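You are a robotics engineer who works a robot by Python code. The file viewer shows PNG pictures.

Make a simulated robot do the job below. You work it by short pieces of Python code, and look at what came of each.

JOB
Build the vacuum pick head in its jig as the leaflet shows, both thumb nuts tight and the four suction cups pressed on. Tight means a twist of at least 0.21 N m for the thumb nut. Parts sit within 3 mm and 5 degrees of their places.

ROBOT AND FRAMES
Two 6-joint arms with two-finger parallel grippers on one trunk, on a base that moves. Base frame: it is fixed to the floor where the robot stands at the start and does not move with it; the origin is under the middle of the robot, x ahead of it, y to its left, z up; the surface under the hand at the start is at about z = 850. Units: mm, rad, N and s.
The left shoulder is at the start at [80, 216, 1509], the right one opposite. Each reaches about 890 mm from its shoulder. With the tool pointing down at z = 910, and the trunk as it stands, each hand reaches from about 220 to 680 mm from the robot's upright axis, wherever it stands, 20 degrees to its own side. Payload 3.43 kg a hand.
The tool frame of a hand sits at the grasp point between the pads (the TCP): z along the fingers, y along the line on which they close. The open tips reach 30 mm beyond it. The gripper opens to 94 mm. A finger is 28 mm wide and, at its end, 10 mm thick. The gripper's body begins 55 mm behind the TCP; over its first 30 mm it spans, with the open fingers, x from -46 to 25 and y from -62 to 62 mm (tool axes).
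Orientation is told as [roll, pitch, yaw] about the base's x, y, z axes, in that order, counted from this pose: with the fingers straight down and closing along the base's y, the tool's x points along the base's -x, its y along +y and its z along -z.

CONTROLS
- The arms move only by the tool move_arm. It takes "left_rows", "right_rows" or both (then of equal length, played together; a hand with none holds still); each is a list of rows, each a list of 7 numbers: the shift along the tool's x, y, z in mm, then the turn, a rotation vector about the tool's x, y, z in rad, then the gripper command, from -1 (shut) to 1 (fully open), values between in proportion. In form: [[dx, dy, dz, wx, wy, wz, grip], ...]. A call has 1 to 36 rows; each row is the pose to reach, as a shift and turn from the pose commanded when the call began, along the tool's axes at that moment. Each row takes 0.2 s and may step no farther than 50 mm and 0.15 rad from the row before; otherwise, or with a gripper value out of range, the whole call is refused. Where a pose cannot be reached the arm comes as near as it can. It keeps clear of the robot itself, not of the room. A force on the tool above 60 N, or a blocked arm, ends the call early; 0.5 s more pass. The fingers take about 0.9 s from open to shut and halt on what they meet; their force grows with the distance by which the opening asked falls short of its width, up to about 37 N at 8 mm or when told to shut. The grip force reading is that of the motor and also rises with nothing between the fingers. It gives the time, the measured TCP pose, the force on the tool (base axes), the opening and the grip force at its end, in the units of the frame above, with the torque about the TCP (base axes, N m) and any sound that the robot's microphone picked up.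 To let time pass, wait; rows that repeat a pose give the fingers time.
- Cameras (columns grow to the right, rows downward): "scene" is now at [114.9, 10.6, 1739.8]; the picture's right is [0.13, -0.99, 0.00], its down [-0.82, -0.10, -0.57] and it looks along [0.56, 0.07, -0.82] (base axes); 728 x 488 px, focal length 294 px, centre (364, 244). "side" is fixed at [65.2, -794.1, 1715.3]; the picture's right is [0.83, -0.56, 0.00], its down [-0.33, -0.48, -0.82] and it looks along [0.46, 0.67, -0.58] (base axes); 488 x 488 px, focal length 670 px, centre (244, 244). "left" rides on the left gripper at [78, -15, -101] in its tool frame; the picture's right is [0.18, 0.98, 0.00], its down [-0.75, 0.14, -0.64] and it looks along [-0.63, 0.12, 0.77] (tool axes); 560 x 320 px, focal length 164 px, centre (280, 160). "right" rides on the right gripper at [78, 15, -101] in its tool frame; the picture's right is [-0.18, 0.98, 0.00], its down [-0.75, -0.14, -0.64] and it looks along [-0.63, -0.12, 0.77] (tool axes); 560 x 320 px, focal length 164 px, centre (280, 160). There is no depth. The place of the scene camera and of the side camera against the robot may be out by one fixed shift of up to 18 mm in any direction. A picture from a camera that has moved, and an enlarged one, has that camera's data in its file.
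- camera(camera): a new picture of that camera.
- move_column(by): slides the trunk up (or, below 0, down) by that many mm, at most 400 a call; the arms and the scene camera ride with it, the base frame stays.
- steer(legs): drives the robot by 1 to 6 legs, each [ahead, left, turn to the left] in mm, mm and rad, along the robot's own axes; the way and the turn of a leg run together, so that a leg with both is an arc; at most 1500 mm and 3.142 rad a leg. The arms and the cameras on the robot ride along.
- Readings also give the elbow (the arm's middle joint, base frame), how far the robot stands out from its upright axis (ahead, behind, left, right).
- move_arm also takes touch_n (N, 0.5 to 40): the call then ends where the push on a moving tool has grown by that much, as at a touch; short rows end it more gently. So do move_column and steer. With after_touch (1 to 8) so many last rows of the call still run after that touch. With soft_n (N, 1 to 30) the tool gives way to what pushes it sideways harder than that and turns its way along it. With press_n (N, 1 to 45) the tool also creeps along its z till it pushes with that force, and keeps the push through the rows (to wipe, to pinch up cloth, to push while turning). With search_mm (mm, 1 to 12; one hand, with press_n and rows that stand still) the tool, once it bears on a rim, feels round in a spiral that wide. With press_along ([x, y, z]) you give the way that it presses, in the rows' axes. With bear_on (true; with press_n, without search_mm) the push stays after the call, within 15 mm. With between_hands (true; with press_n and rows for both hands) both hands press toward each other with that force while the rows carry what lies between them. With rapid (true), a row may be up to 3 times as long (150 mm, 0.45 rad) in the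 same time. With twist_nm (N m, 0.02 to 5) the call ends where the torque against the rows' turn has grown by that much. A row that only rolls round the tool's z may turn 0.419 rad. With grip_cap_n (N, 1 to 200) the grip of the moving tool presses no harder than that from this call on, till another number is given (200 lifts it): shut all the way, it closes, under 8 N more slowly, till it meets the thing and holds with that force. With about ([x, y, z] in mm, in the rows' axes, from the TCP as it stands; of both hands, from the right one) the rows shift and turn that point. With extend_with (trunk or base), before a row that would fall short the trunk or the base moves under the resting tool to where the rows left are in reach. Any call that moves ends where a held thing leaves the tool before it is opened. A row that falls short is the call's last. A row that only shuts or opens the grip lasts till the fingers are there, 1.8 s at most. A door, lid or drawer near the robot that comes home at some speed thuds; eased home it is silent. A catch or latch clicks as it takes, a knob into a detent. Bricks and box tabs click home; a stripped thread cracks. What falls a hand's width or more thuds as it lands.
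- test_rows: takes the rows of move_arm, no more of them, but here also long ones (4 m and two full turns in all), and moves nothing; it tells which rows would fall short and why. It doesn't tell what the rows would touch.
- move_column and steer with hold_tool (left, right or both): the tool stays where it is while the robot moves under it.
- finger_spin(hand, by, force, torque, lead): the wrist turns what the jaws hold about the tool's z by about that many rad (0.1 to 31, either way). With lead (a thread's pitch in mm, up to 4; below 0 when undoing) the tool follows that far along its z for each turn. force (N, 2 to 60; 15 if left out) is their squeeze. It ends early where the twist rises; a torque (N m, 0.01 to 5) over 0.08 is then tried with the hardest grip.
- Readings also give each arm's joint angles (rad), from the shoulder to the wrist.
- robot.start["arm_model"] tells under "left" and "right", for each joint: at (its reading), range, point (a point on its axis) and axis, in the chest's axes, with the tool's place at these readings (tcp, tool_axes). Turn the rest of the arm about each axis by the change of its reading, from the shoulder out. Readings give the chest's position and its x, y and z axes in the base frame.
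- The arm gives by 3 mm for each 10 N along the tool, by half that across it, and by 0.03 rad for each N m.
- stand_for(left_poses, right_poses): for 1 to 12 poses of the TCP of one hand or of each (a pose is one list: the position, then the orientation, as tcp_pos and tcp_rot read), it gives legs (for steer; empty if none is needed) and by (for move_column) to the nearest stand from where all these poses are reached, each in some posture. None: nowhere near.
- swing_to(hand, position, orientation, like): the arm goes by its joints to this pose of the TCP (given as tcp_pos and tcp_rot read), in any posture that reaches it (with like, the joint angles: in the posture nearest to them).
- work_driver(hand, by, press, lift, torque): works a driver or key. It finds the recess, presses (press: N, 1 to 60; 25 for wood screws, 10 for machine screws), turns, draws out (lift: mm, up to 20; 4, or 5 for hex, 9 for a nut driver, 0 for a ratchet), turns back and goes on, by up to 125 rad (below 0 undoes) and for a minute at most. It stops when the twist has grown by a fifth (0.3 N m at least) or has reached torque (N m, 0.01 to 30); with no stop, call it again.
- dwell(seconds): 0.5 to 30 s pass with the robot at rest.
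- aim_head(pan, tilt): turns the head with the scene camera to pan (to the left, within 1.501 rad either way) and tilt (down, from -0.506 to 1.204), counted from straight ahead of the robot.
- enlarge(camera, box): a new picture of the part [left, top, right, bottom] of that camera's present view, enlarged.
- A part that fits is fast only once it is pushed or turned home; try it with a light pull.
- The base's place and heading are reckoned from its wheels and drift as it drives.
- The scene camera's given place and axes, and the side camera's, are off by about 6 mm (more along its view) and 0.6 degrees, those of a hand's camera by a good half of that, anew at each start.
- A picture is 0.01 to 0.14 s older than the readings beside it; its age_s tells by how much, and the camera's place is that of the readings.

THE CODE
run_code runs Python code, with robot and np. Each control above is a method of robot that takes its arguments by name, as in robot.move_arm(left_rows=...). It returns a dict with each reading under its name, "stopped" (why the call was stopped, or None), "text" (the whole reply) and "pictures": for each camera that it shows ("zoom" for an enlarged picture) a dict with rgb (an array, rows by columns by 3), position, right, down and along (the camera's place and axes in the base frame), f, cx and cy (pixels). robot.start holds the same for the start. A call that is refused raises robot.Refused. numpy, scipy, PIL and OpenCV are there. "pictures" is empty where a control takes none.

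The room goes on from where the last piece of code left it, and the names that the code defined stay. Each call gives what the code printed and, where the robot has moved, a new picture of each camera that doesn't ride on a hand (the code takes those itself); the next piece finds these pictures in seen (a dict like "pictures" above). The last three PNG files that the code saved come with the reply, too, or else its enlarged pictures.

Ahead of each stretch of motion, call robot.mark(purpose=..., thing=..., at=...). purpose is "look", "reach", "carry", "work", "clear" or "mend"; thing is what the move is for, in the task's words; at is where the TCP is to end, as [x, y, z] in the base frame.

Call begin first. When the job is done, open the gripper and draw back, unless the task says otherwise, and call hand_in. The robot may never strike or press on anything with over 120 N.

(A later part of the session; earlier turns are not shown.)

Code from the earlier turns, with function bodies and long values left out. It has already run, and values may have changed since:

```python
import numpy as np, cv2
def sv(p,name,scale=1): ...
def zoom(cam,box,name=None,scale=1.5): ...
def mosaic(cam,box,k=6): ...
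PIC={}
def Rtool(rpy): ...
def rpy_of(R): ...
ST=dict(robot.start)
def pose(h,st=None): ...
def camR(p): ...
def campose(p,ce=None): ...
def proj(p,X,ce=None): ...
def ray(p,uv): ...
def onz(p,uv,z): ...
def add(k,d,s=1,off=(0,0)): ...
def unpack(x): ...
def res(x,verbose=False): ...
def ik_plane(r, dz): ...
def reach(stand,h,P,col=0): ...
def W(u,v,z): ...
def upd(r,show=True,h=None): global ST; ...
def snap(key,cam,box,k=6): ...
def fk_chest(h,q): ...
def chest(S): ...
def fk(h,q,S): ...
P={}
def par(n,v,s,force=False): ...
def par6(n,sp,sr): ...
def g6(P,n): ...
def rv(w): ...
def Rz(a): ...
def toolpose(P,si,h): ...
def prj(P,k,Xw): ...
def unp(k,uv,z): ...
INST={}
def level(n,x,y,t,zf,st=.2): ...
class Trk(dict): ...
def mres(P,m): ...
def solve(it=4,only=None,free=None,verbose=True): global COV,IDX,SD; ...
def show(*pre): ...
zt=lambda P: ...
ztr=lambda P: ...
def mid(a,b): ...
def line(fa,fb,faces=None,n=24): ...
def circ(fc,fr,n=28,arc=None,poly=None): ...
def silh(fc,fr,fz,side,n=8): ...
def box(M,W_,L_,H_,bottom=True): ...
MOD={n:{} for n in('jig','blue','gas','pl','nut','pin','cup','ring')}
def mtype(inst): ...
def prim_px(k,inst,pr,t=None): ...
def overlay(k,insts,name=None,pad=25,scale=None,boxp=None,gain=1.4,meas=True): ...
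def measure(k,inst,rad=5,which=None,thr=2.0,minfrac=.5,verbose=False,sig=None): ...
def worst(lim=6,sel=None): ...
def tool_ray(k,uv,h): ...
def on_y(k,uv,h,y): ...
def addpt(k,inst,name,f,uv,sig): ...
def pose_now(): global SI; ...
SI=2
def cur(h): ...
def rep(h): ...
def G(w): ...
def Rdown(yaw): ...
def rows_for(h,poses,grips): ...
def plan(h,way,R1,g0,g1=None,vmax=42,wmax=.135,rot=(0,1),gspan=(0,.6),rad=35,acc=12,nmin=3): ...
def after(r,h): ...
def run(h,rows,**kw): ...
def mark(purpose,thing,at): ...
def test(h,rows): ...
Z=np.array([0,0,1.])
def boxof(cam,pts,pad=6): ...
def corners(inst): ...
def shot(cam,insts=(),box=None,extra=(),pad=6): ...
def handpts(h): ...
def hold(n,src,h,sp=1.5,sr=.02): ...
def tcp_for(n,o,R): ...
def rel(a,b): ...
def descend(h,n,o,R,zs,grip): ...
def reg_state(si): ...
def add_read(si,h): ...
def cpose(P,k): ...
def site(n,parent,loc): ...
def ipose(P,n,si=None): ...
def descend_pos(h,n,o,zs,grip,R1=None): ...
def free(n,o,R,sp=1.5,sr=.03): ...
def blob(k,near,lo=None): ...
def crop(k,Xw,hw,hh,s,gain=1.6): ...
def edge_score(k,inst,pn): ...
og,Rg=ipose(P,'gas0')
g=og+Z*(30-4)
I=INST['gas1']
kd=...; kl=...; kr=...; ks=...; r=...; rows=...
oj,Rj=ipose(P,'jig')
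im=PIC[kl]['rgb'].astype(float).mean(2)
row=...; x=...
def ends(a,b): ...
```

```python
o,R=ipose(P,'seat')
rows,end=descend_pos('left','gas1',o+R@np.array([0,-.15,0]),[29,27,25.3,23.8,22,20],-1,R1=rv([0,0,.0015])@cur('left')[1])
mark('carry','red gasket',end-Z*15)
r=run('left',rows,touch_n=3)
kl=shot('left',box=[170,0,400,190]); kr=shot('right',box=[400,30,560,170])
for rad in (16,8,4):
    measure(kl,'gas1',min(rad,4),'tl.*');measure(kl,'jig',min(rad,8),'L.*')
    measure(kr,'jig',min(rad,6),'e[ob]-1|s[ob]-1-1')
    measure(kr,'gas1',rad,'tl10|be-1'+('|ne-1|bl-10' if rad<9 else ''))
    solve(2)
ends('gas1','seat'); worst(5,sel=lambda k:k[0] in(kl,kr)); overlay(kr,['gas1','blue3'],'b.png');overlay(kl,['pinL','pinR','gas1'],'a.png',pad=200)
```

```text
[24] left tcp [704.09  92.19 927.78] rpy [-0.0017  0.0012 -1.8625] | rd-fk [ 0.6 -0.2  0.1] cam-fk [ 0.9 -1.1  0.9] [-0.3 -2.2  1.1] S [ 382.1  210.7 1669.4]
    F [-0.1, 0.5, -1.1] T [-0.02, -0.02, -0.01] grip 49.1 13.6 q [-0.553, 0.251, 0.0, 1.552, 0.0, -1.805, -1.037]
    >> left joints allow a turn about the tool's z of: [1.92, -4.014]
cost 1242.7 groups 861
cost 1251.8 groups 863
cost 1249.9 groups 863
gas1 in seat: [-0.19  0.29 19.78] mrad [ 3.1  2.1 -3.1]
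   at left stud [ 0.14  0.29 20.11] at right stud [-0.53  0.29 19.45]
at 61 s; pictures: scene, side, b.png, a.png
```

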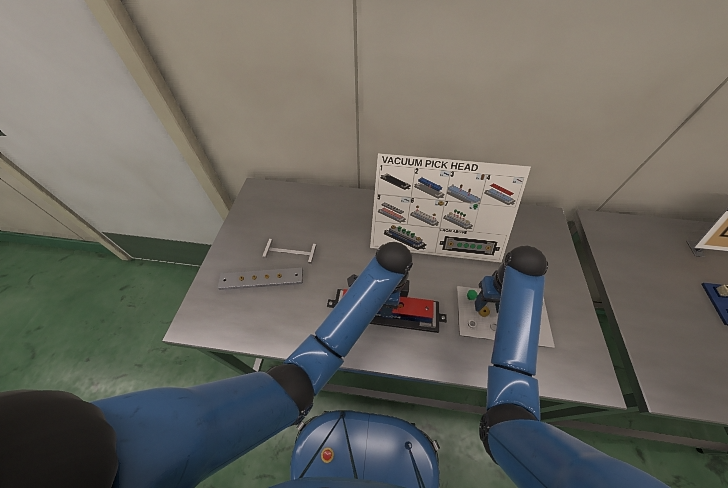

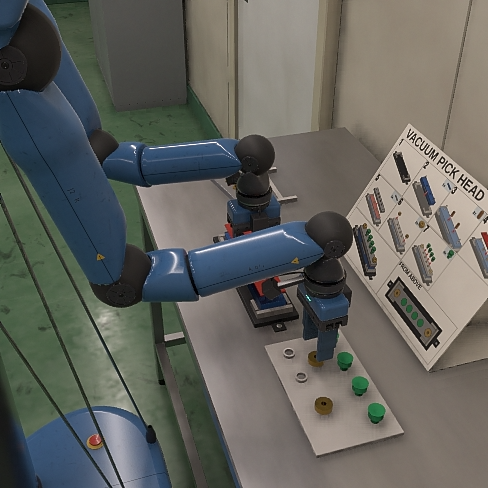

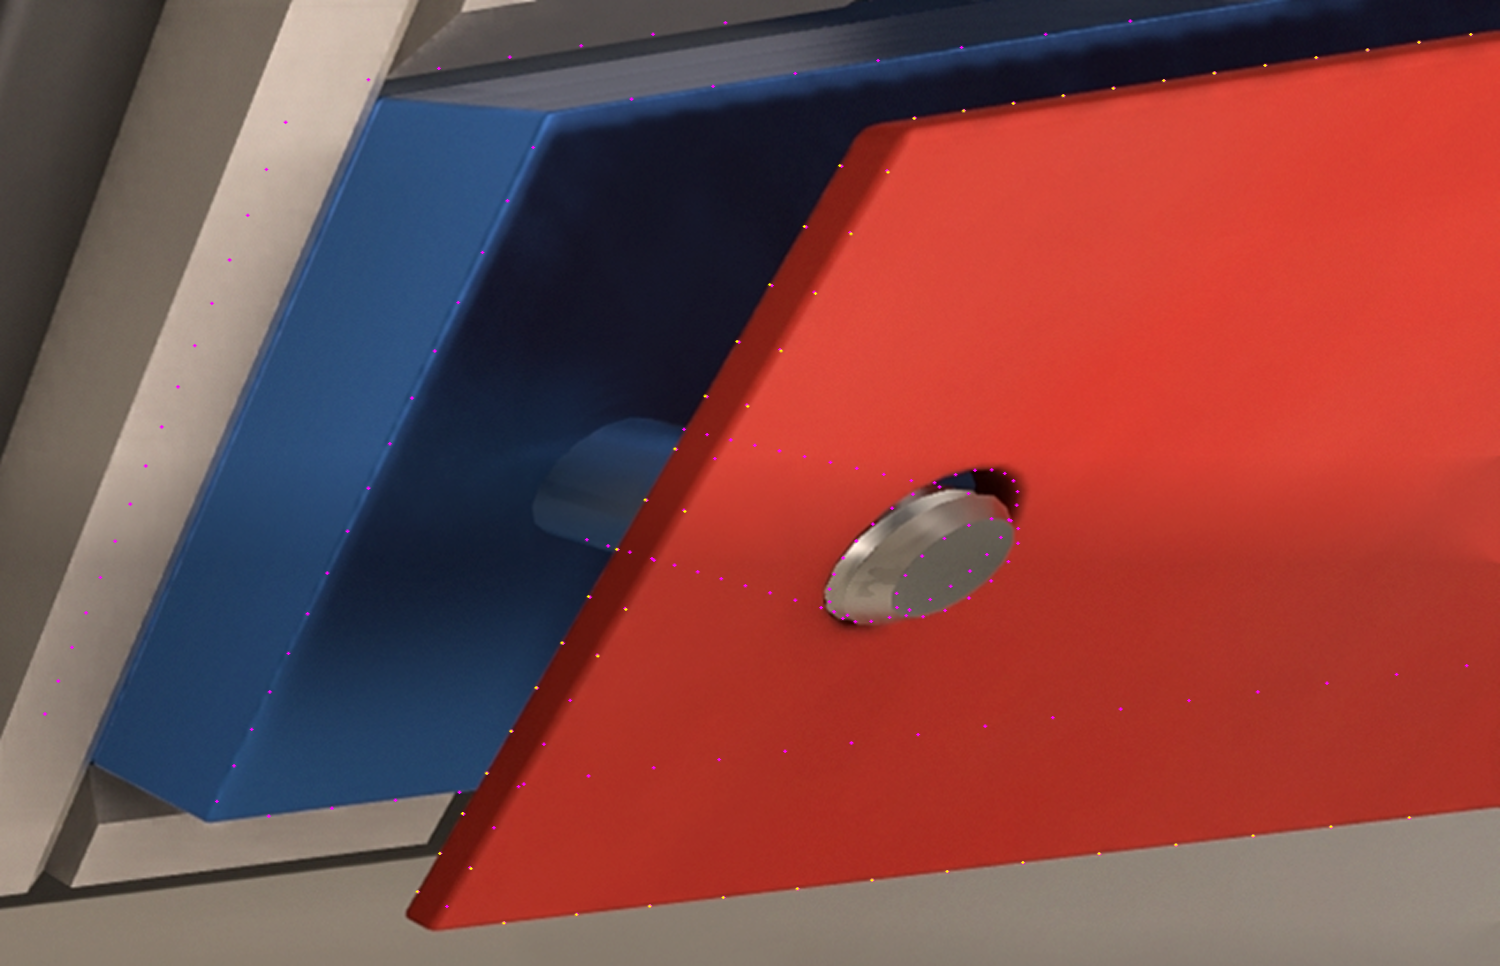

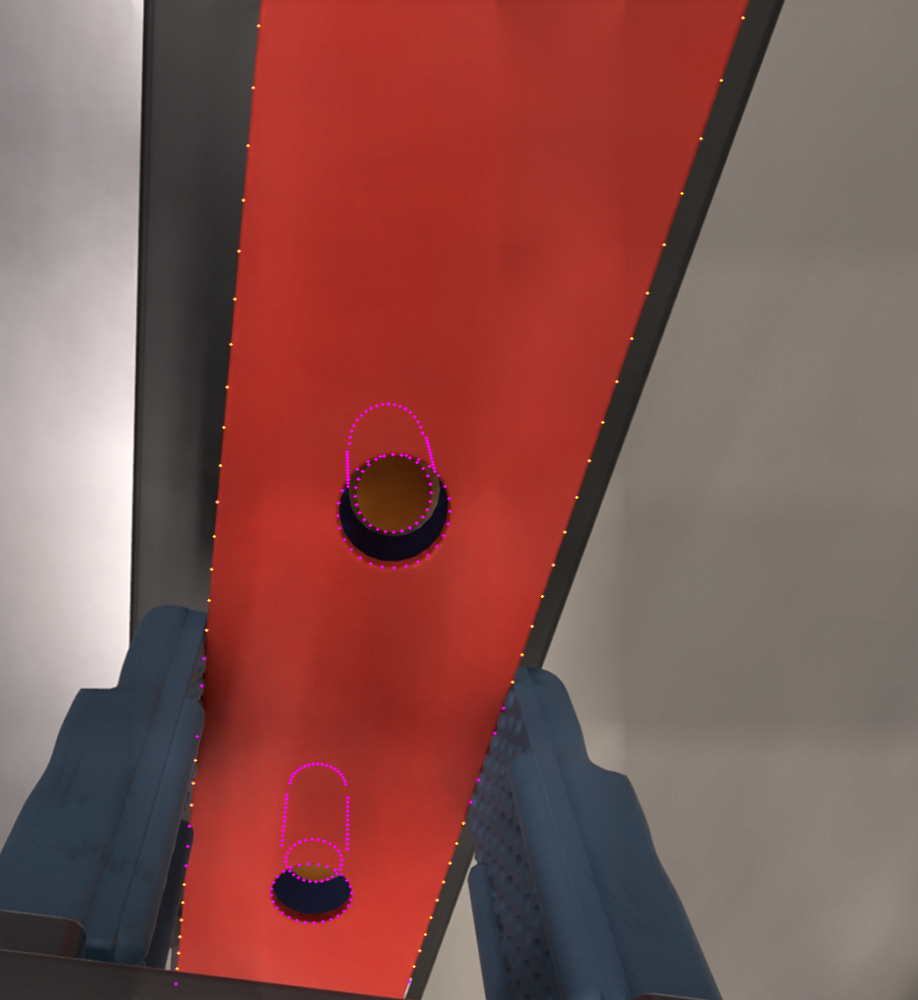

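```python
rows,end=descend_pos('left','gas1',o,[17,14,12,10,7.5,5.5,4.8],-1,R1=rv([0,0,.002])@cur('left')[1])
mark('carry','red gasket',end)
r=run('left',rows,touch_n=3); d,w=ends('gas1','seat')
if d[2]<7.5:
    mark('clear','red gasket',end)
    r=run('left',[[0,0,0,0,0,0,G(66)]])
free('gas2',o,R,[.5,.5,2],.01)
kl=shot('left',box=[170,0,400,190]); kr=shot('right',box=[400,30,560,170])
overlay(kr,['gas2','blue3'],'b.png');overlay(kl,['pinL','pinR','gas2'],'a.png',pad=200)
```

```text
[25] left tcp [704.47  91.73 913.41] rpy [ 0.0001  0.0001 -1.8625] | rd-fk [ 0.1 -1.3  1.4] cam-fk [ 1.5 -0.5 -0.2] [-0.  -0.4 -0.1] S [ 382.   210.8 1669.4]
    F [-1.0, 0.4, 0.7] T [-0.05, -0.02, -0.03] grip 49.1 13.6 q [-0.553, 0.248, 0.0, 1.511, 0.0, -1.759, -1.037]
    >> left joints allow a turn about the tool's z of: [1.92, -4.014]
    >> stopped in row 7 (left hand): the force on the tool changed by as much as was asked; the commanded pose now lies on the row's line, as far along as the tool got
gas1 in seat: [0.4 0.1 5.4] mrad [ 0.9  0.7 -2.1]
   at left stud [0.62 0.1  5.5 ] at right stud [0.17 0.1  5.3 ]
[26] left tcp [704.57  91.68 913.36] rpy [-0.0001  0.0001 -1.8625] | rd-fk [ 0.2 -1.4  1. ] cam-fk [ 1.6 -0.5 -0.6] [ 0.1 -0.2 -0.1] S [ 382.2  210.7 1669.4]
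    F [-0.1, 0.0, 0.2] T [0.0, 0.02, 0.02] grip 66.3 0.1 q [-0.553, 0.248, 0.0, 1.511, 0.0, -1.759, -1.037]
    >> left_mean force: [-0.31, 0.26, 0.37]
    >> right_mean force: [0.03, 0.03, -0.04]
    >> left joints allow a turn about the tool's z of: [1.92, -4.014]
at 64 s; pictures: scene, side, b.png, a.png
```

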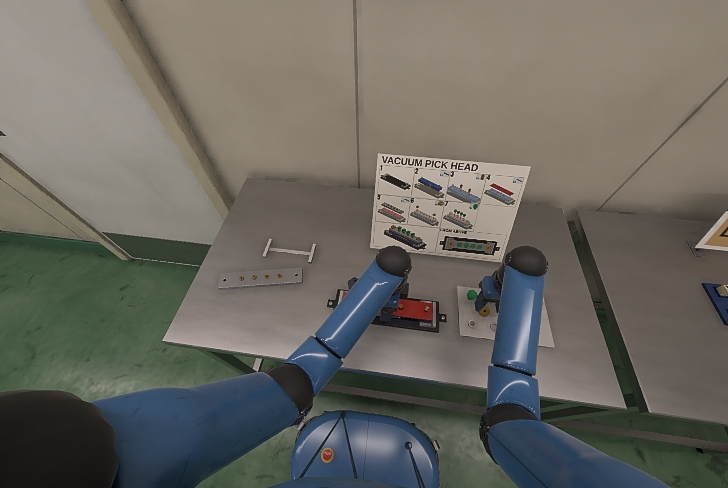

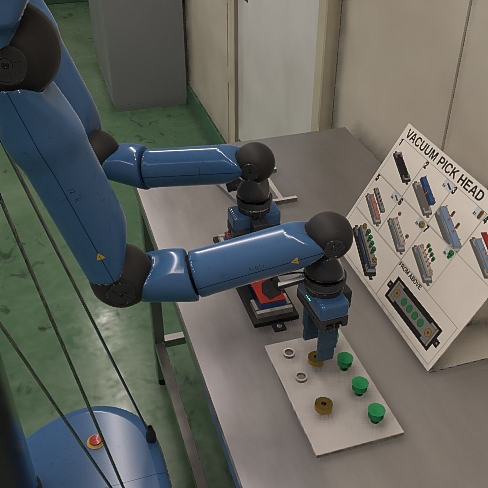

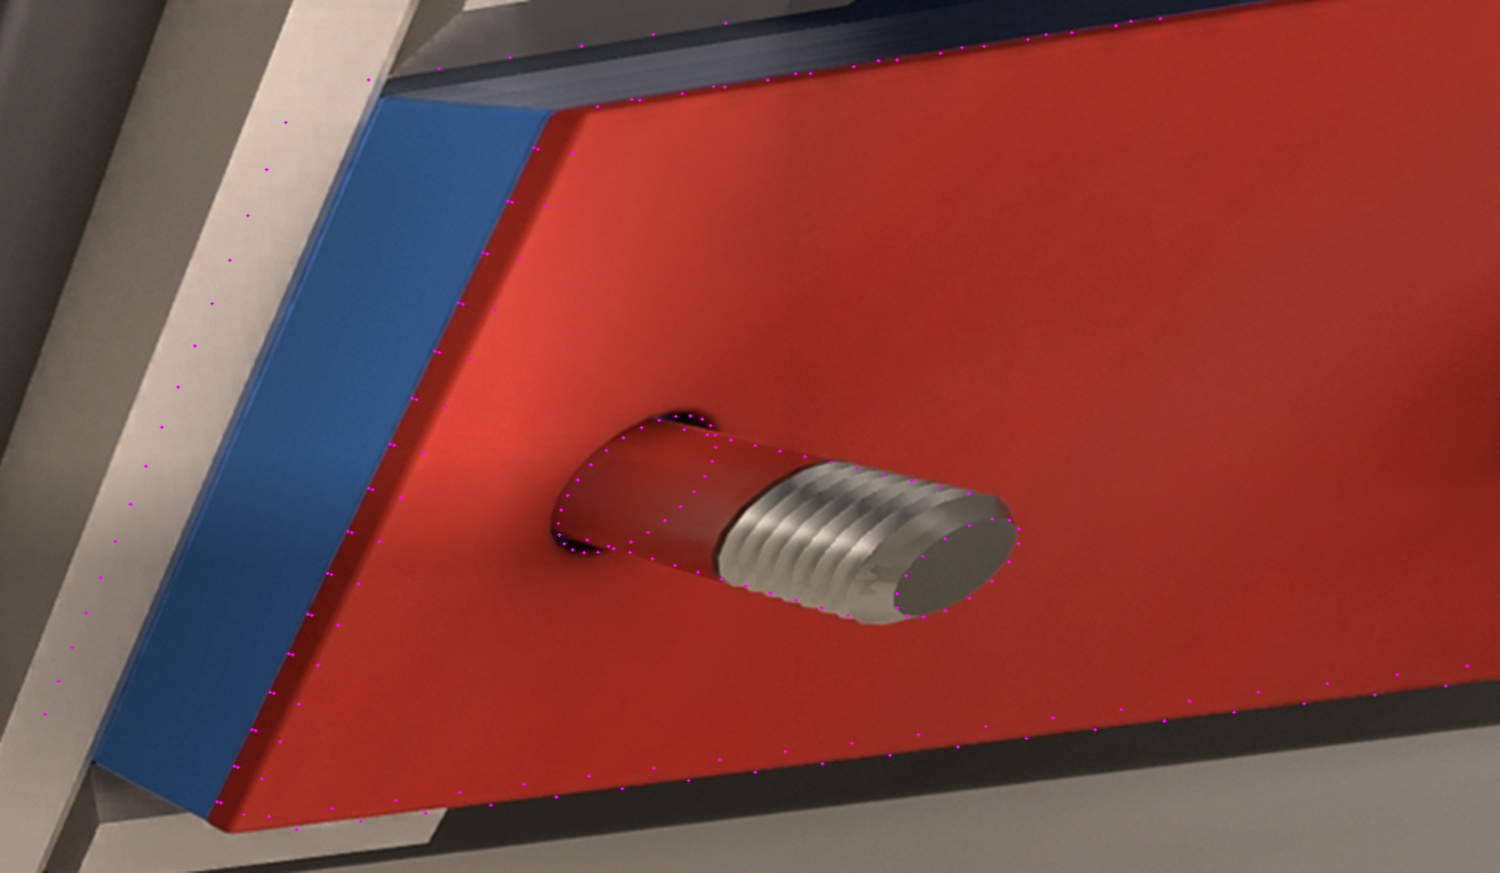

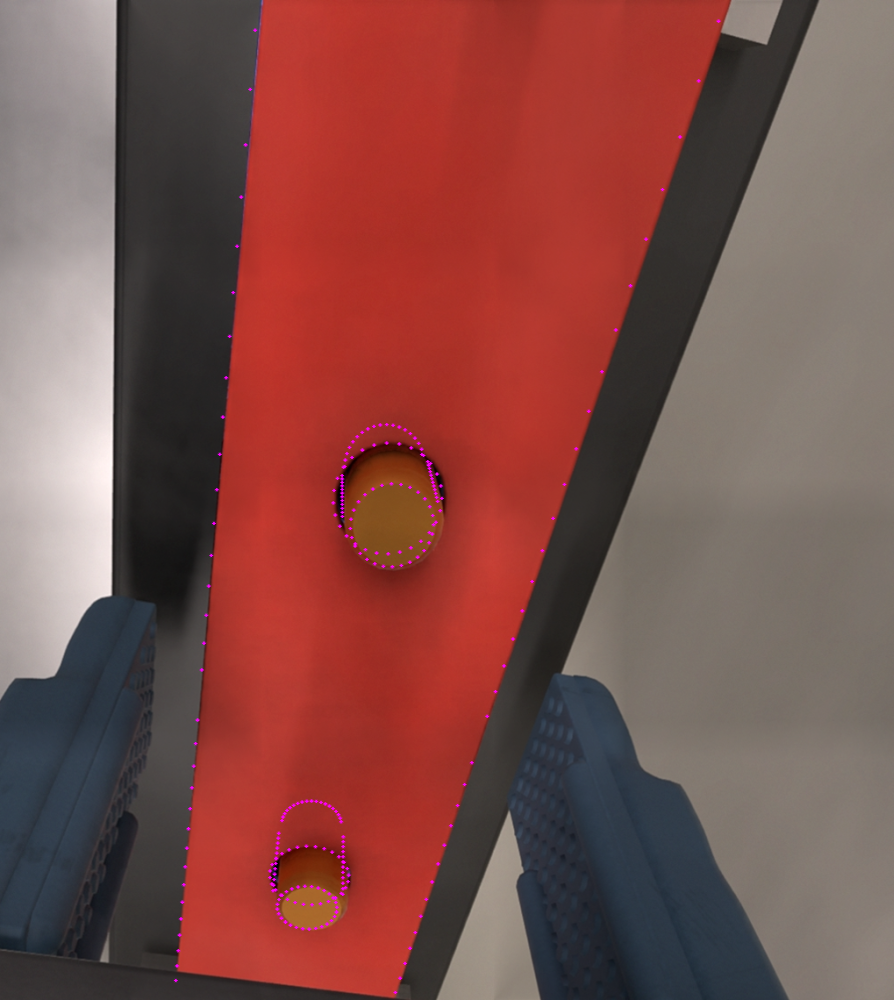

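```python
op,Rq=ipose(P,'pl0'); pre=op+Z*62; p0,_=cur('left'); zc=956
rows=plan('left',[np.r_[p0[:2],zc],np.r_[pre[:2],zc-8],pre],Rdown(P['pl0.t']-np.pi/2),G(66),rot=(.15,.85),rad=30)
mark('reach','grey plate',pre)
r=run('left',rows); print(pre)
o,R=ipose(P,'blue3'); level('blue4',o[0],o[1],P['blue3.t'],lambda P:P['z0']+P['j.h'])
kl=shot('left',box=[170,0,400,190]); ks=shot('scene',['jig','blue4']); kd=shot('side',['jig','blue4']); kr=shot('right',box=[400,30,560,170])
for rad in (12,6,3):
    measure(kl,'pl0',rad,'tl.*'+('|bt.*' if rad<7 else ''))
    measure(kr,'blue4',min(rad,4),'st-1');measure(kr,'jig',min(rad,6),'e[ob]-1|s[ob]-1-1');measure(kr,'gas2',min(rad,5),'tl10|be-1|ne-1')
    measure(ks,'blue4',3,'st.*');measure(ks,'jig',3,'eo.*|s[ob].*-1');measure(ks,'gas2',3,'t.*')
    measure(kd,'blue4',3,'st1');measure(kd,'gas2',3,'te1|be-1');measure(kd,'jig',3,'e[ob]-1|s[ob]-1-1')
    solve(2)
worst(6,sel=lambda k:k[0] in(ks,kd,kl,kr)); rel('blue4','jig'); ends('gas2','blue4'); rel('pl0','Tl')
overlay(kl,['pl0'],'a.png',pad=200);overlay(ks,['gas2','blue4'],'b.png')
```

```text
[27] left tcp [858.88 450.76 911.74] rpy [-0.0022  0.0017 -1.6372] | rd-fk [1.1 0.  0.3] cam-fk [ 1.9 -1.6  0.6] [-1.2 -1.6 -0.4] S [ 382.   210.7 1669.4]
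    F [-0.8, -0.4, 0.5] T [0.04, -0.02, 0.03] grip 66.3 0.1 q [0.344, 0.286, 0.0, 1.452, -0.002, -1.74, -1.709]
    >> left joints allow a turn about the tool's z of: [1.222, -4.712]
[861.65  449.918 911.063]
cost 1280.0 groups 892
cost 1283.4 groups 895
cost 1278.3 groups 895
('l27', 'pl0', 'tl10') chi2 10.0 mean -1.5; 
blue4 in jig: [ 0.5  -0.39 12.04] mrad [0.  0.  0.1]
gas2 in blue4: [ 0.15 -0.23 21.77] mrad [-0.2 -0.7 -2.8]
   at left stud [ 0.45 -0.23 21.75] at right stud [-0.16 -0.23 21.8 ]
pl0 in Tl: [-0.88  2.75 64.21] mrad [-2215.4 -2225.8     4.4]
at 67 s; pictures: scene, side, a.png, b.png
```

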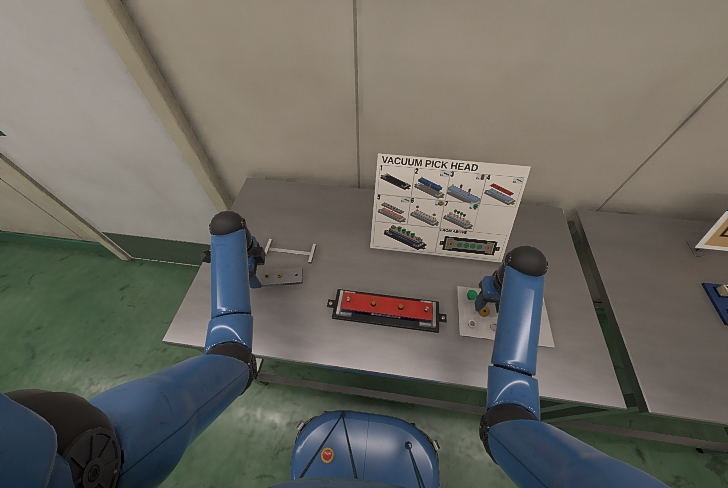

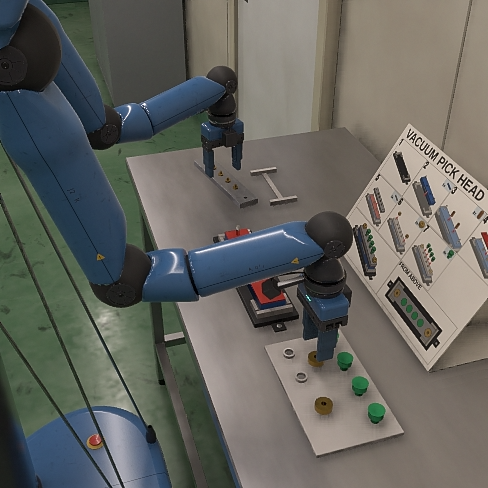

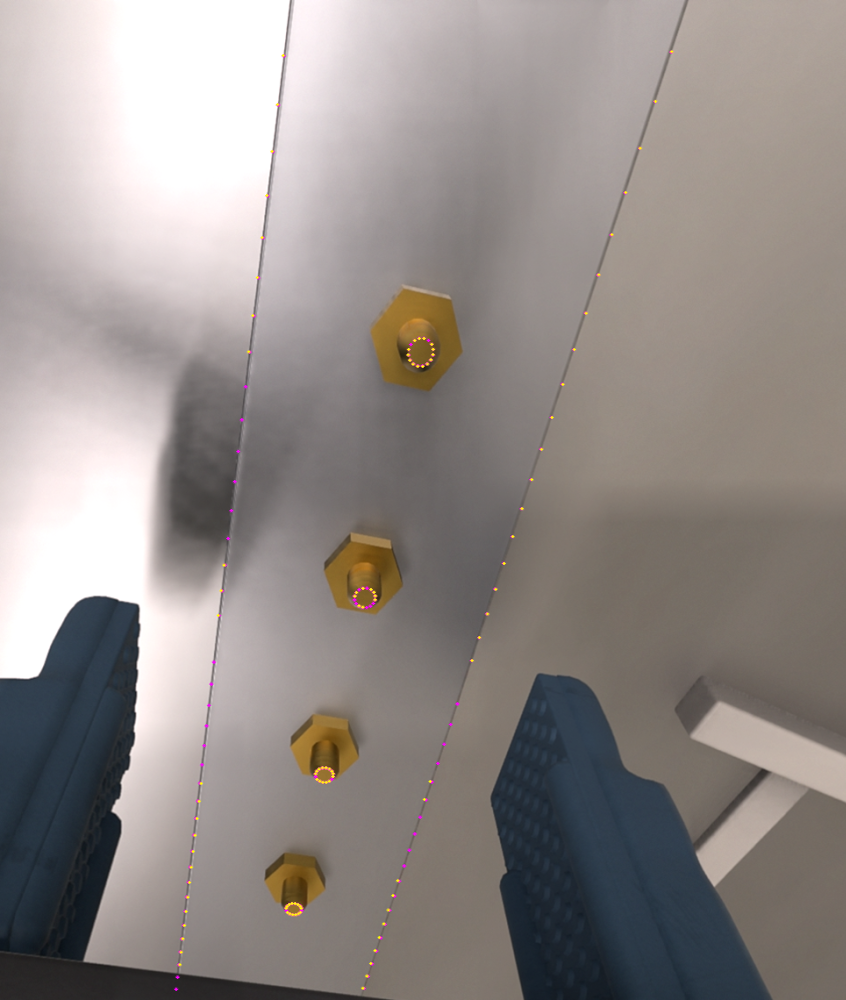

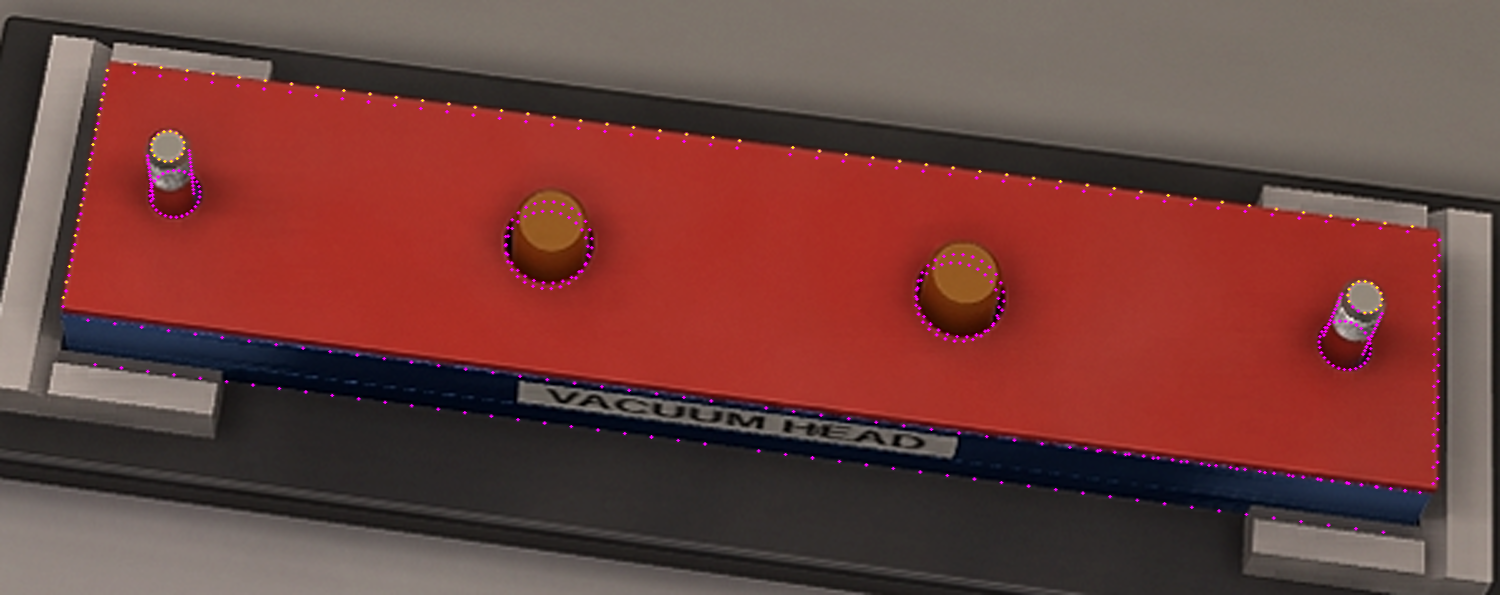

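```python
op,Rq=ipose(P,'pl0'); g=op+Z*33
mark('reach','grey plate',g)
rows=plan('left',[g],Rdown(P['pl0.t']-np.pi/2),G(66),G(62),acc=8)
r=run('left',rows); print(g)
kl=shot('left',box=[170,0,400,190])
for rad in (12,6,3):
    n_=measure(kl,'pl0',rad,'tl.*'+('|bt.*' if rad<7 else '')); solve(2)
d,w=rel('pl0','Tl'); print(n_)
if n_>=6 and np.hypot(d[0],d[1])<3:
    hold('pl1','pl0','left',1.2,.02); I=INST['pl1']; INST['pl1']=(I[0],I[1],I[2]*[1,0,1],I[3])
    r=run('left',[[0,0,0,0,0,0,-1]],grip_cap_n=200)
    site('seat2','blue4',lambda P:(0,0,P['b.H']+2.9))
    if 45<ST['left_grip_width']<52 and not r['stopped']:
        o,R=ipose(P,'seat2'); p1,R1=tcp_for('pl1',o+Z*28.5,R); p0,_=cur('left'); zc=966
        rows=plan('left',[np.r_[p0[:2],zc-6],np.r_[p1[:2],zc],p1],R1,-1,vmax=38,acc=9,rot=(.15,.85))
        mark('carry','grey plate',p1)
        r=run('left',rows)
        kl=shot('left',box=[170,0,400,190]); kr=shot('right',box=[400,30,560,190]); ks=shot('scene',['jig','pl1']); kd=shot('side',['jig','pl1'])
        overlay(kl,['pl1','jig'],'a.png',pad=300);overlay(kr,['pl1','blue4'],'b.png');overlay(ks,['pl1','jig'],'c.png')
```

```text
[28] left tcp [861.92 449.2  881.  ] rpy [-0.0003  0.002  -1.6373] | rd-fk [ 0.3  0.5 -0.4] cam-fk [1.2 0.4 1.3] [-0.1 -0.3  0.3] S [ 382.2  210.8 1669.4]
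    F [0.3, -0.5, 0.9] T [0.03, 0.0, 0.01] grip 62.2 0.1 q [0.34, 0.293, 0.0, 1.346, -0.002, -1.639, -1.705]
    >> left joints allow a turn about the tool's z of: [1.222, -4.712]
[861.64  449.927 882.   ]
cost 1281.3 groups 899
cost 1285.3 groups 902
cost 1285.0 groups 902
pl0 in Tl: [ 0.72 -0.13 32.03] mrad [2216.9 2224.2   -5.1]
7
[29] left tcp [861.66 448.87 881.32] rpy [ 0.0041  0.0006 -1.6445] | rd-fk [ 0.7  1.7 -0. ] cam-fk [1.3 0.6 1.7] [ 1.2 -1.2  1.6] S [ 381.9  210.9 1669.4]
    F [-1.5, 1.2, 0.5] T [-0.08, -0.06, -0.03] grip 49.8 37.0 q [0.34, 0.29, 0.0, 1.351, 0.0, -1.637, -1.712]
    >> left_mean force: [-0.14, 0.24, 0.23]
    >> right_mean force: [-0.05, 0.12, -0.07]
    >> left joints allow a turn about the tool's z of: [1.222, -4.712]
[30] left tcp [705.36  90.29 944.82] rpy [-0.0019  0.0034 -1.8549] | rd-fk [-0.8 -0.4  0.3] cam-fk [ 0.6 -1.3 -1.3] [ 0.7  2.4 -1.5] S [ 382.6  210.5 1669.4]
    F [-0.4, 0.2, -4.6] T [0.01, 0.01, 0.01] grip 49.8 36.9 q [-0.555, 0.264, 0.0, 1.588, -0.002, -1.855, -1.028]
    >> left joints allow a turn about the tool's z of: [1.92, -4.014]
at 74 s; pictures: scene, side, a.png, b.png, c.png
```

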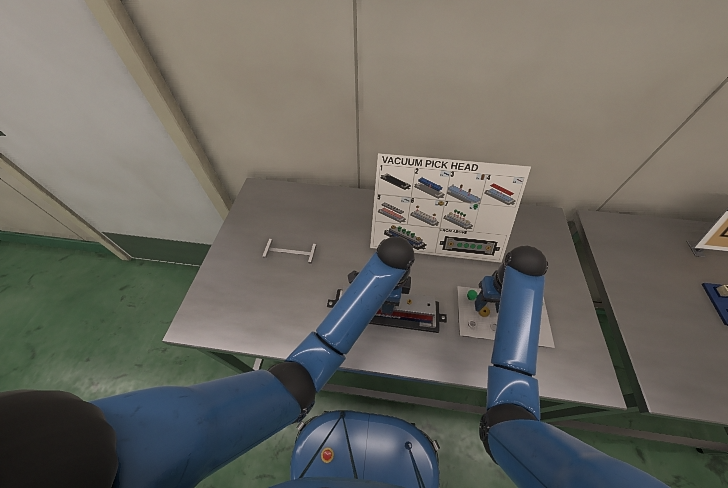

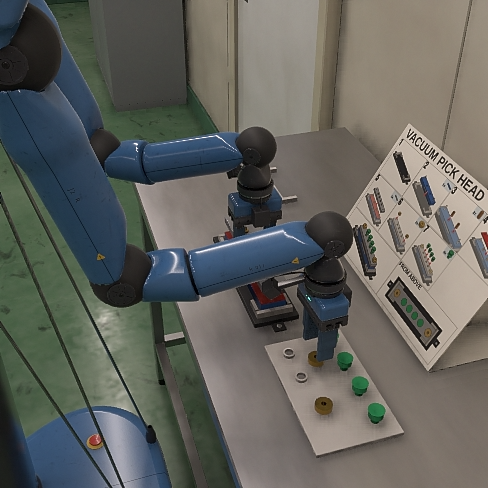

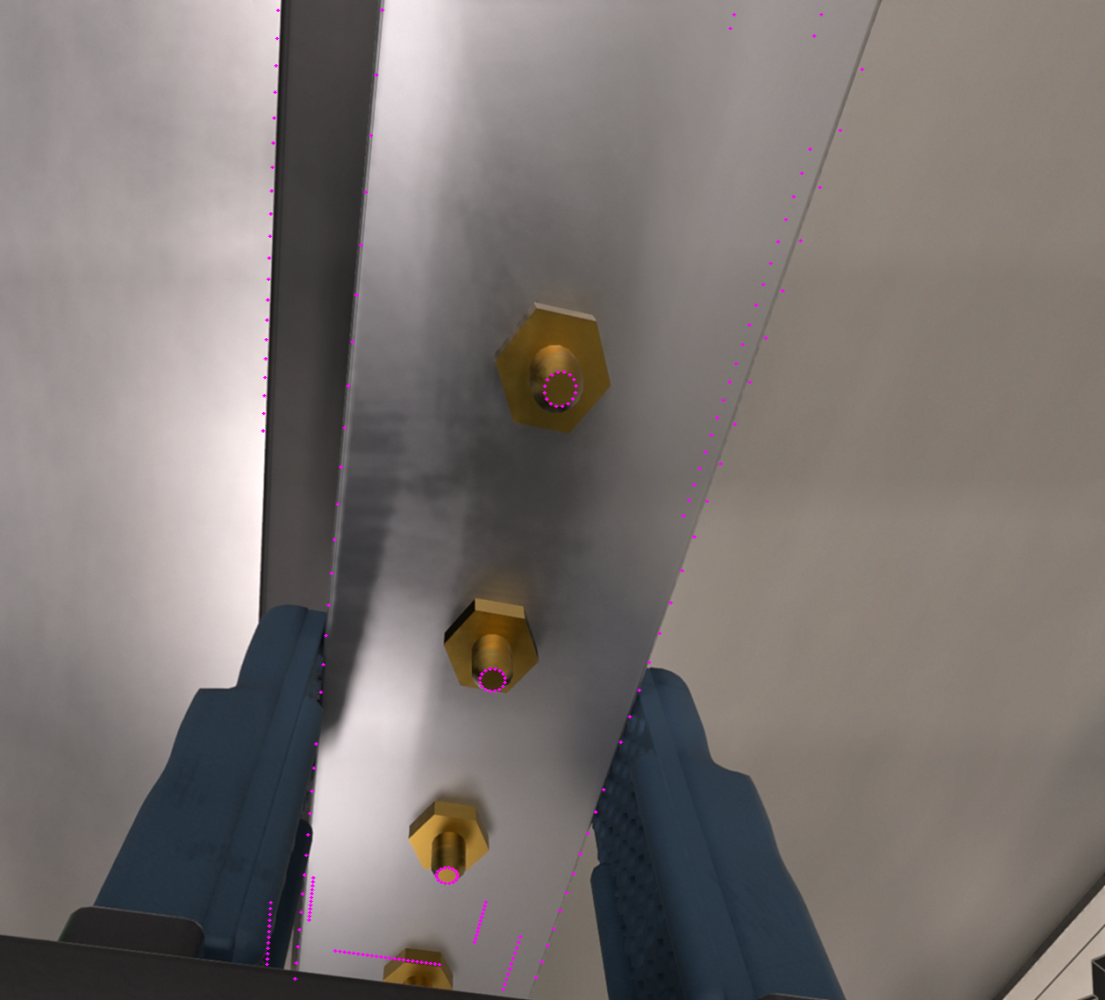

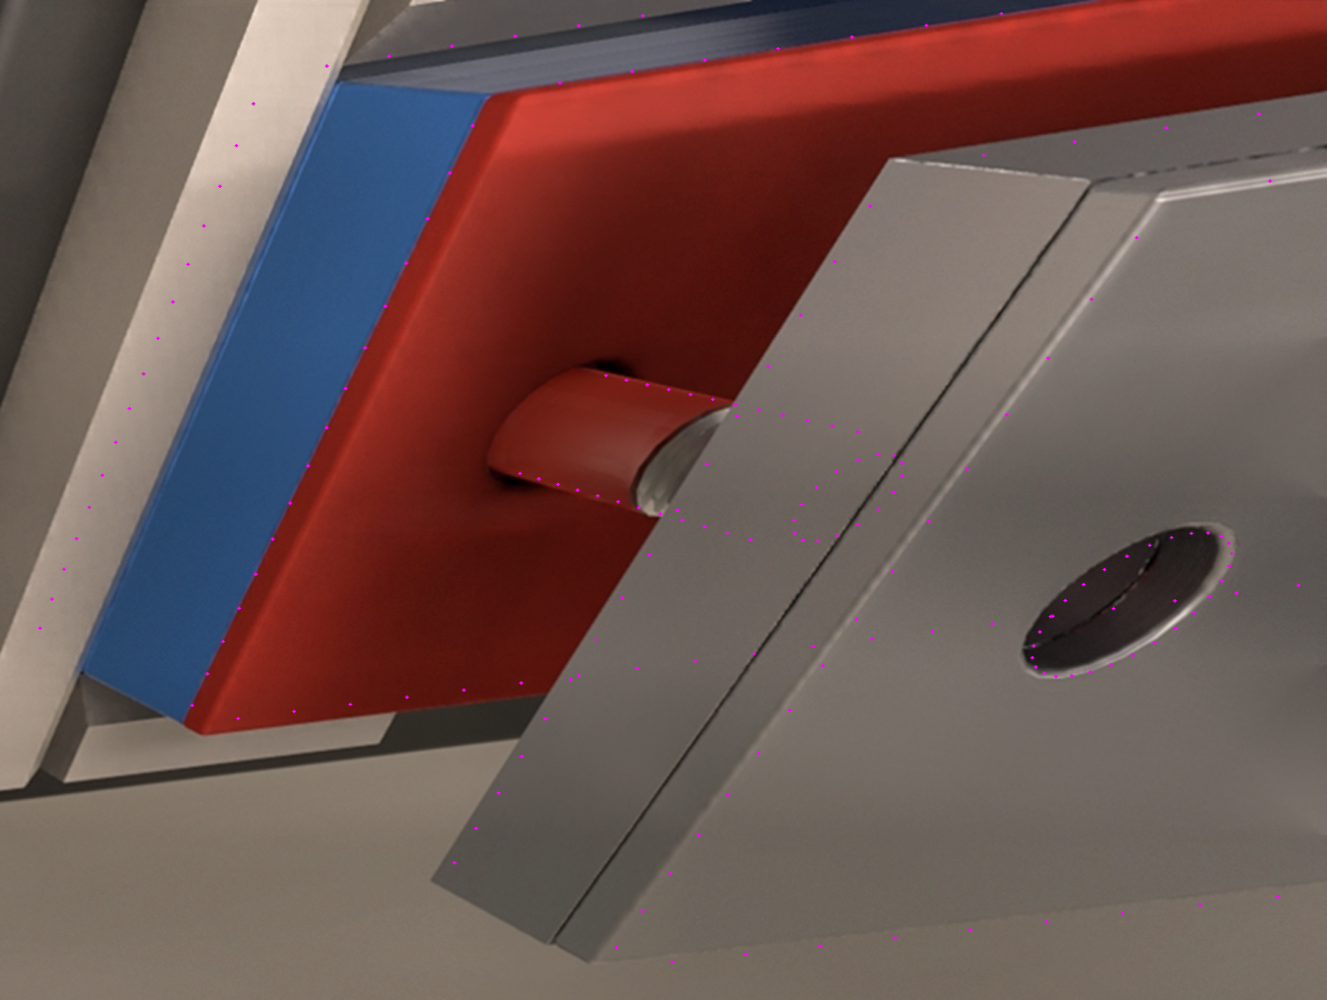

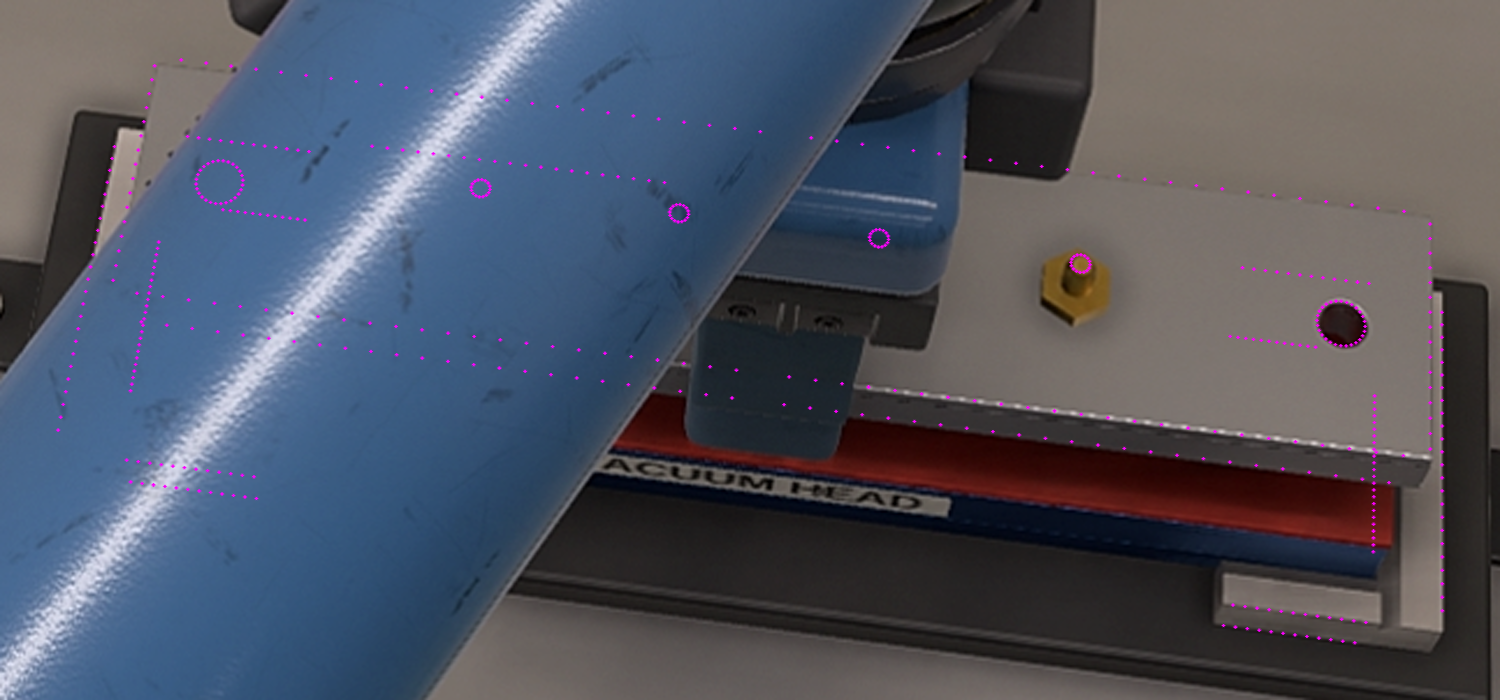

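```python
for rad in (16,8,4,3):
    measure(kl,'pl1',min(rad,8),'tl.*'+('|bt[123]' if rad<9 else ''));measure(kl,'jig',min(rad,8),'L-1')
    measure(kr,'jig',min(rad,6),'e[ob]-1|s[ob]-1-1');measure(kr,'gas2',min(rad,4),'be-1')
    measure(kr,'pl1',rad,'bl-10|be-1'+('|s-1|tl10' if rad<9 else ''),verbose=rad==3)
    measure(ks,'pl1',3,'bl-10|s-1|bt0');measure(ks,'jig',3,'eo.*|s[ob]-1-1',minfrac=.35)
    measure(kd,'pl1',min(rad,5),'bl-11|be-1|te1',minfrac=.3,verbose=rad==3)
    solve(2)
worst(4,sel=lambda k:k[0] in(ks,kd,kl,kr)); show('p.','pl1',f'h.left.{SI}'); ends('pl1','seat2')
overlay(kr,['pl1','blue4'],'b.png');overlay(kd,['pl1'],'a.png',pad=60)
```

```text
cost 1331.4 groups 919
cost 1336.1 groups 924
cost 1333.3 groups 924
r30 pl1 tl10 7 / 9 off 0.1
r30 pl1 be-1 14 / 16 off -0.2
r30 pl1 s-1 17 / 28 off 0.4
d30 pl1 bl-11 14 / 24 off 0.2
cost 1332.2 groups 924
('l30', 'pl1', 'tl10') chi2 15.1 mean -1.9; ('l30', 'pl1', 'tl-10') chi2 15.5 mean 1.9; ('s30', 'pl1', 'bt0') chi2 7.5 mean -0.4; 
p.H=13.95(0.06), p.L=124.80(0.07), p.W=24.80(0.02), p.r=4.51(0.02), p.bs=38.02(0.03), p.bh=12.23(0.04), p.br=1.79(0.01), p.bR=2.90(1.00), p.hR=7.50(1.00), p.hh=4.00(1.00)
pl1.0=-0.20(0.20), pl1.3=0.0088(0.0023), pl1.1=-0.09(0.08), pl1.4=-0.0020(0.0020), pl1.2=0.39(0.34), pl1.5=-0.0033(0.0010)
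h.left.30.0=-0.57(0.21), h.left.30.3=-0.0022(0.0019), h.left.30.1=0.01(0.18), h.left.30.4=0.0008(0.0021), h.left.30.2=-0.48(0.24), h.left.30.5=-0.0004(0.0011)
pl1 in seat2: [ 1.13 -0.21 26.19] mrad [0.4 7.6 4.2]
   at left stud [ 0.67 -0.21 26.24] at right stud [ 1.58 -0.21 26.14]
at 74 s; pictures: b.png, a.png
```

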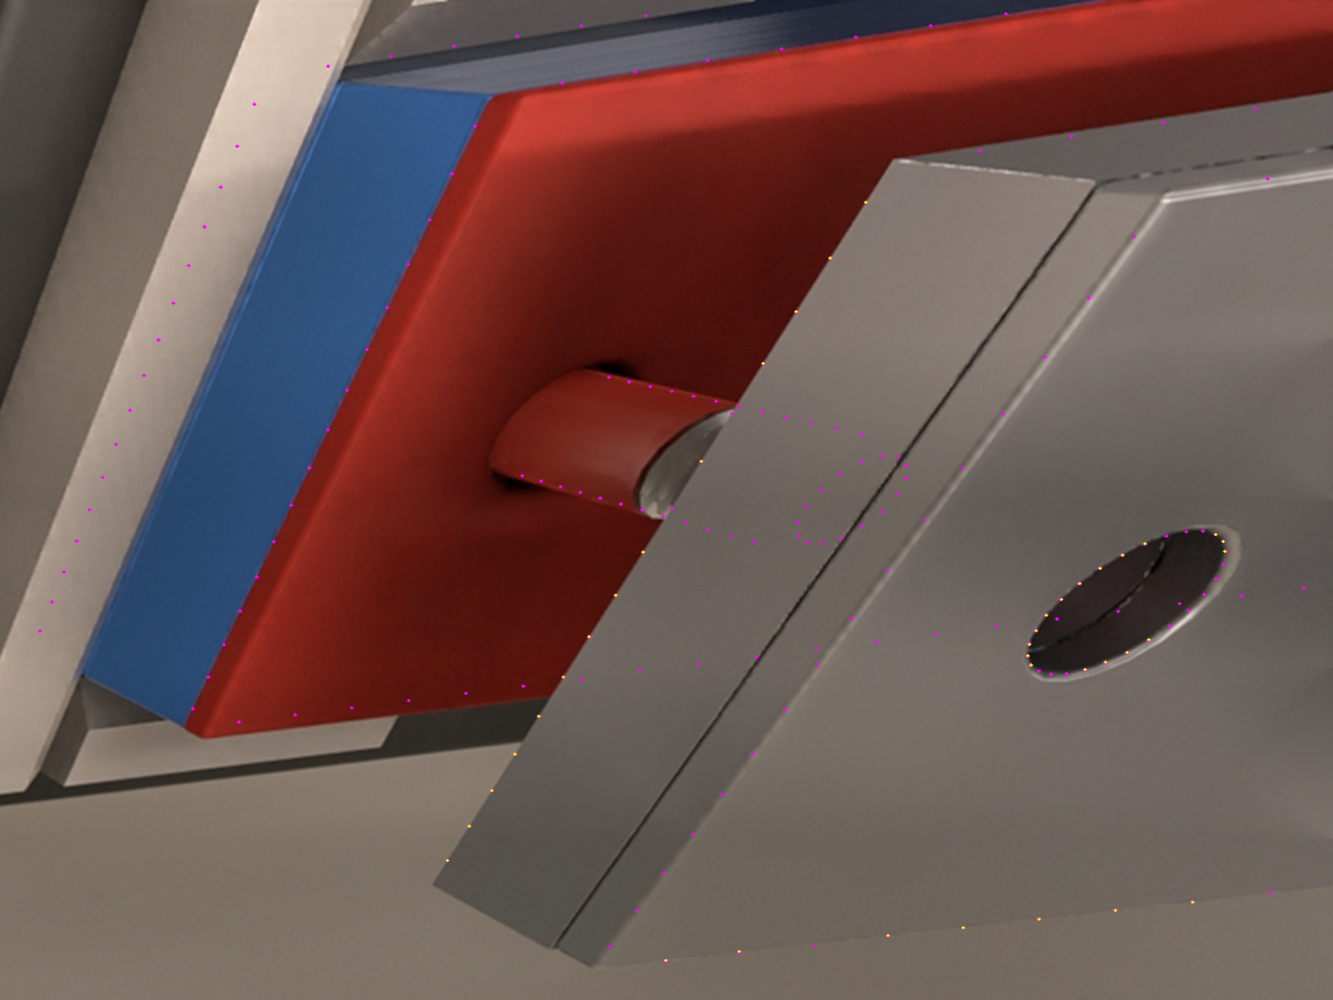

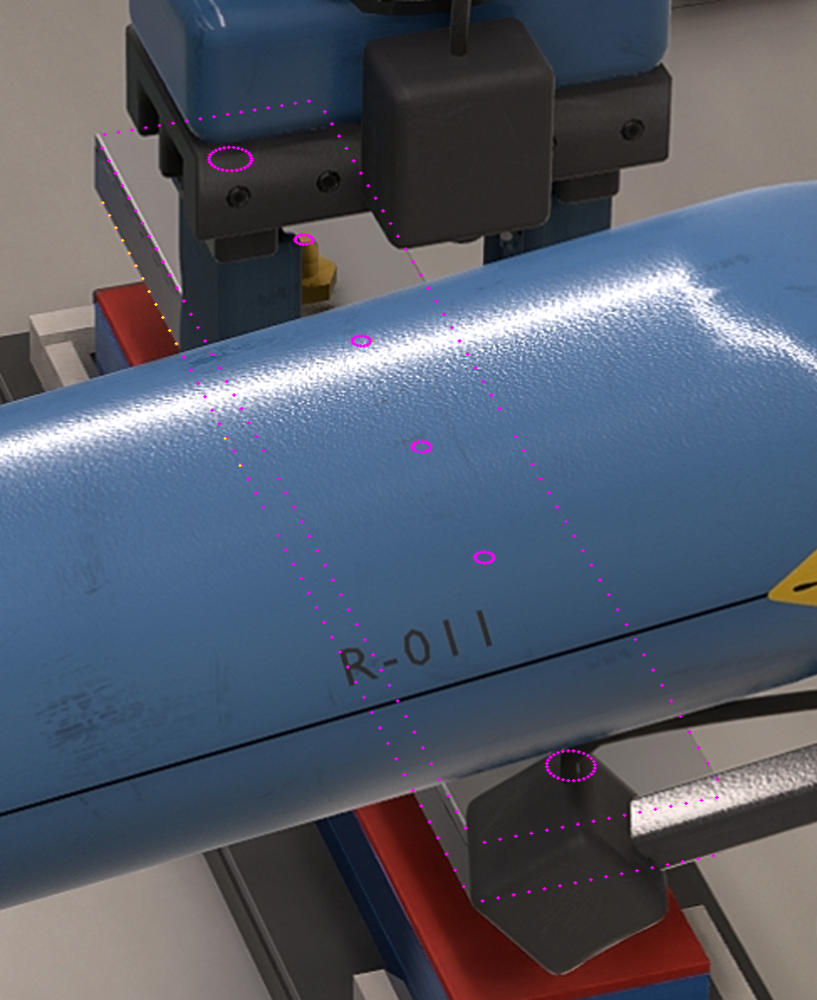

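```python
o,R=ipose(P,'seat2')
R1=rv(R@np.array([0,-.004,-.004]))@cur('left')[1]
rows,end=descend_pos('left','pl1',o+R@np.array([.15,0,0]),[25,23.8,22.6,21.4,20,18.5,17],-1,R1=R1)
mark('carry','grey plate',end-Z*17)
r=run('left',rows,touch_n=5)
def plate_check():
    global kl,kr,kd
    kl=shot('left',box=[170,0,400,190]); kr=shot('right',box=[400,30,560,190]); kd=shot('side',['jig','pl1'])
    for rad in (16,8,4):
        measure(kl,'pl1',min(rad,5),'tl.?11|bt[123]');measure(kl,'jig',min(rad,8),'L-1')
        measure(kr,'jig',min(rad,6),'e[ob]-1|s[ob]-1-1')
        measure(kr,'pl1',rad,'be-1'+('|s-1|tl10' if rad<9 else '|bl-10'))
        measure(kd,'pl1',min(rad,4),'bl-11',minfrac=.3)
        solve(2)
    worst(5,sel=lambda k:k[0] in(kd,kl,kr)); overlay(kr,['pl1','blue4'],'b.png'); return ends('pl1','seat2')
d,w=plate_check()
```

```text
[31] left tcp [704.15  91.59 935.42] rpy [-0.002   0.0034 -1.8571] | rd-fk [ 1.  -1.2  0.6] cam-fk [ 1.3 -0.9 -0.1] [ 1.   2.  -0.1] S [ 382.7  210.5 1669.4]
    F [-0.5, -0.3, -3.6] T [0.01, 0.01, 0.0] grip 49.8 37.6 q [-0.555, 0.255, 0.0, 1.571, -0.002, -1.829, -1.03]
    >> left joints allow a turn about the tool's z of: [1.92, -4.014]
cost 1340.1 groups 935
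cost 1356.8 groups 937
cost 1350.1 groups 937

pl1 in seat2: [ 0.09  0.08 17.77] mrad [-2.8  7.2  2.1]
   at left stud [-0.13  0.08 17.47] at right stud [ 0.32  0.08 18.08]
at 75 s; pictures: scene, side, b.png
```

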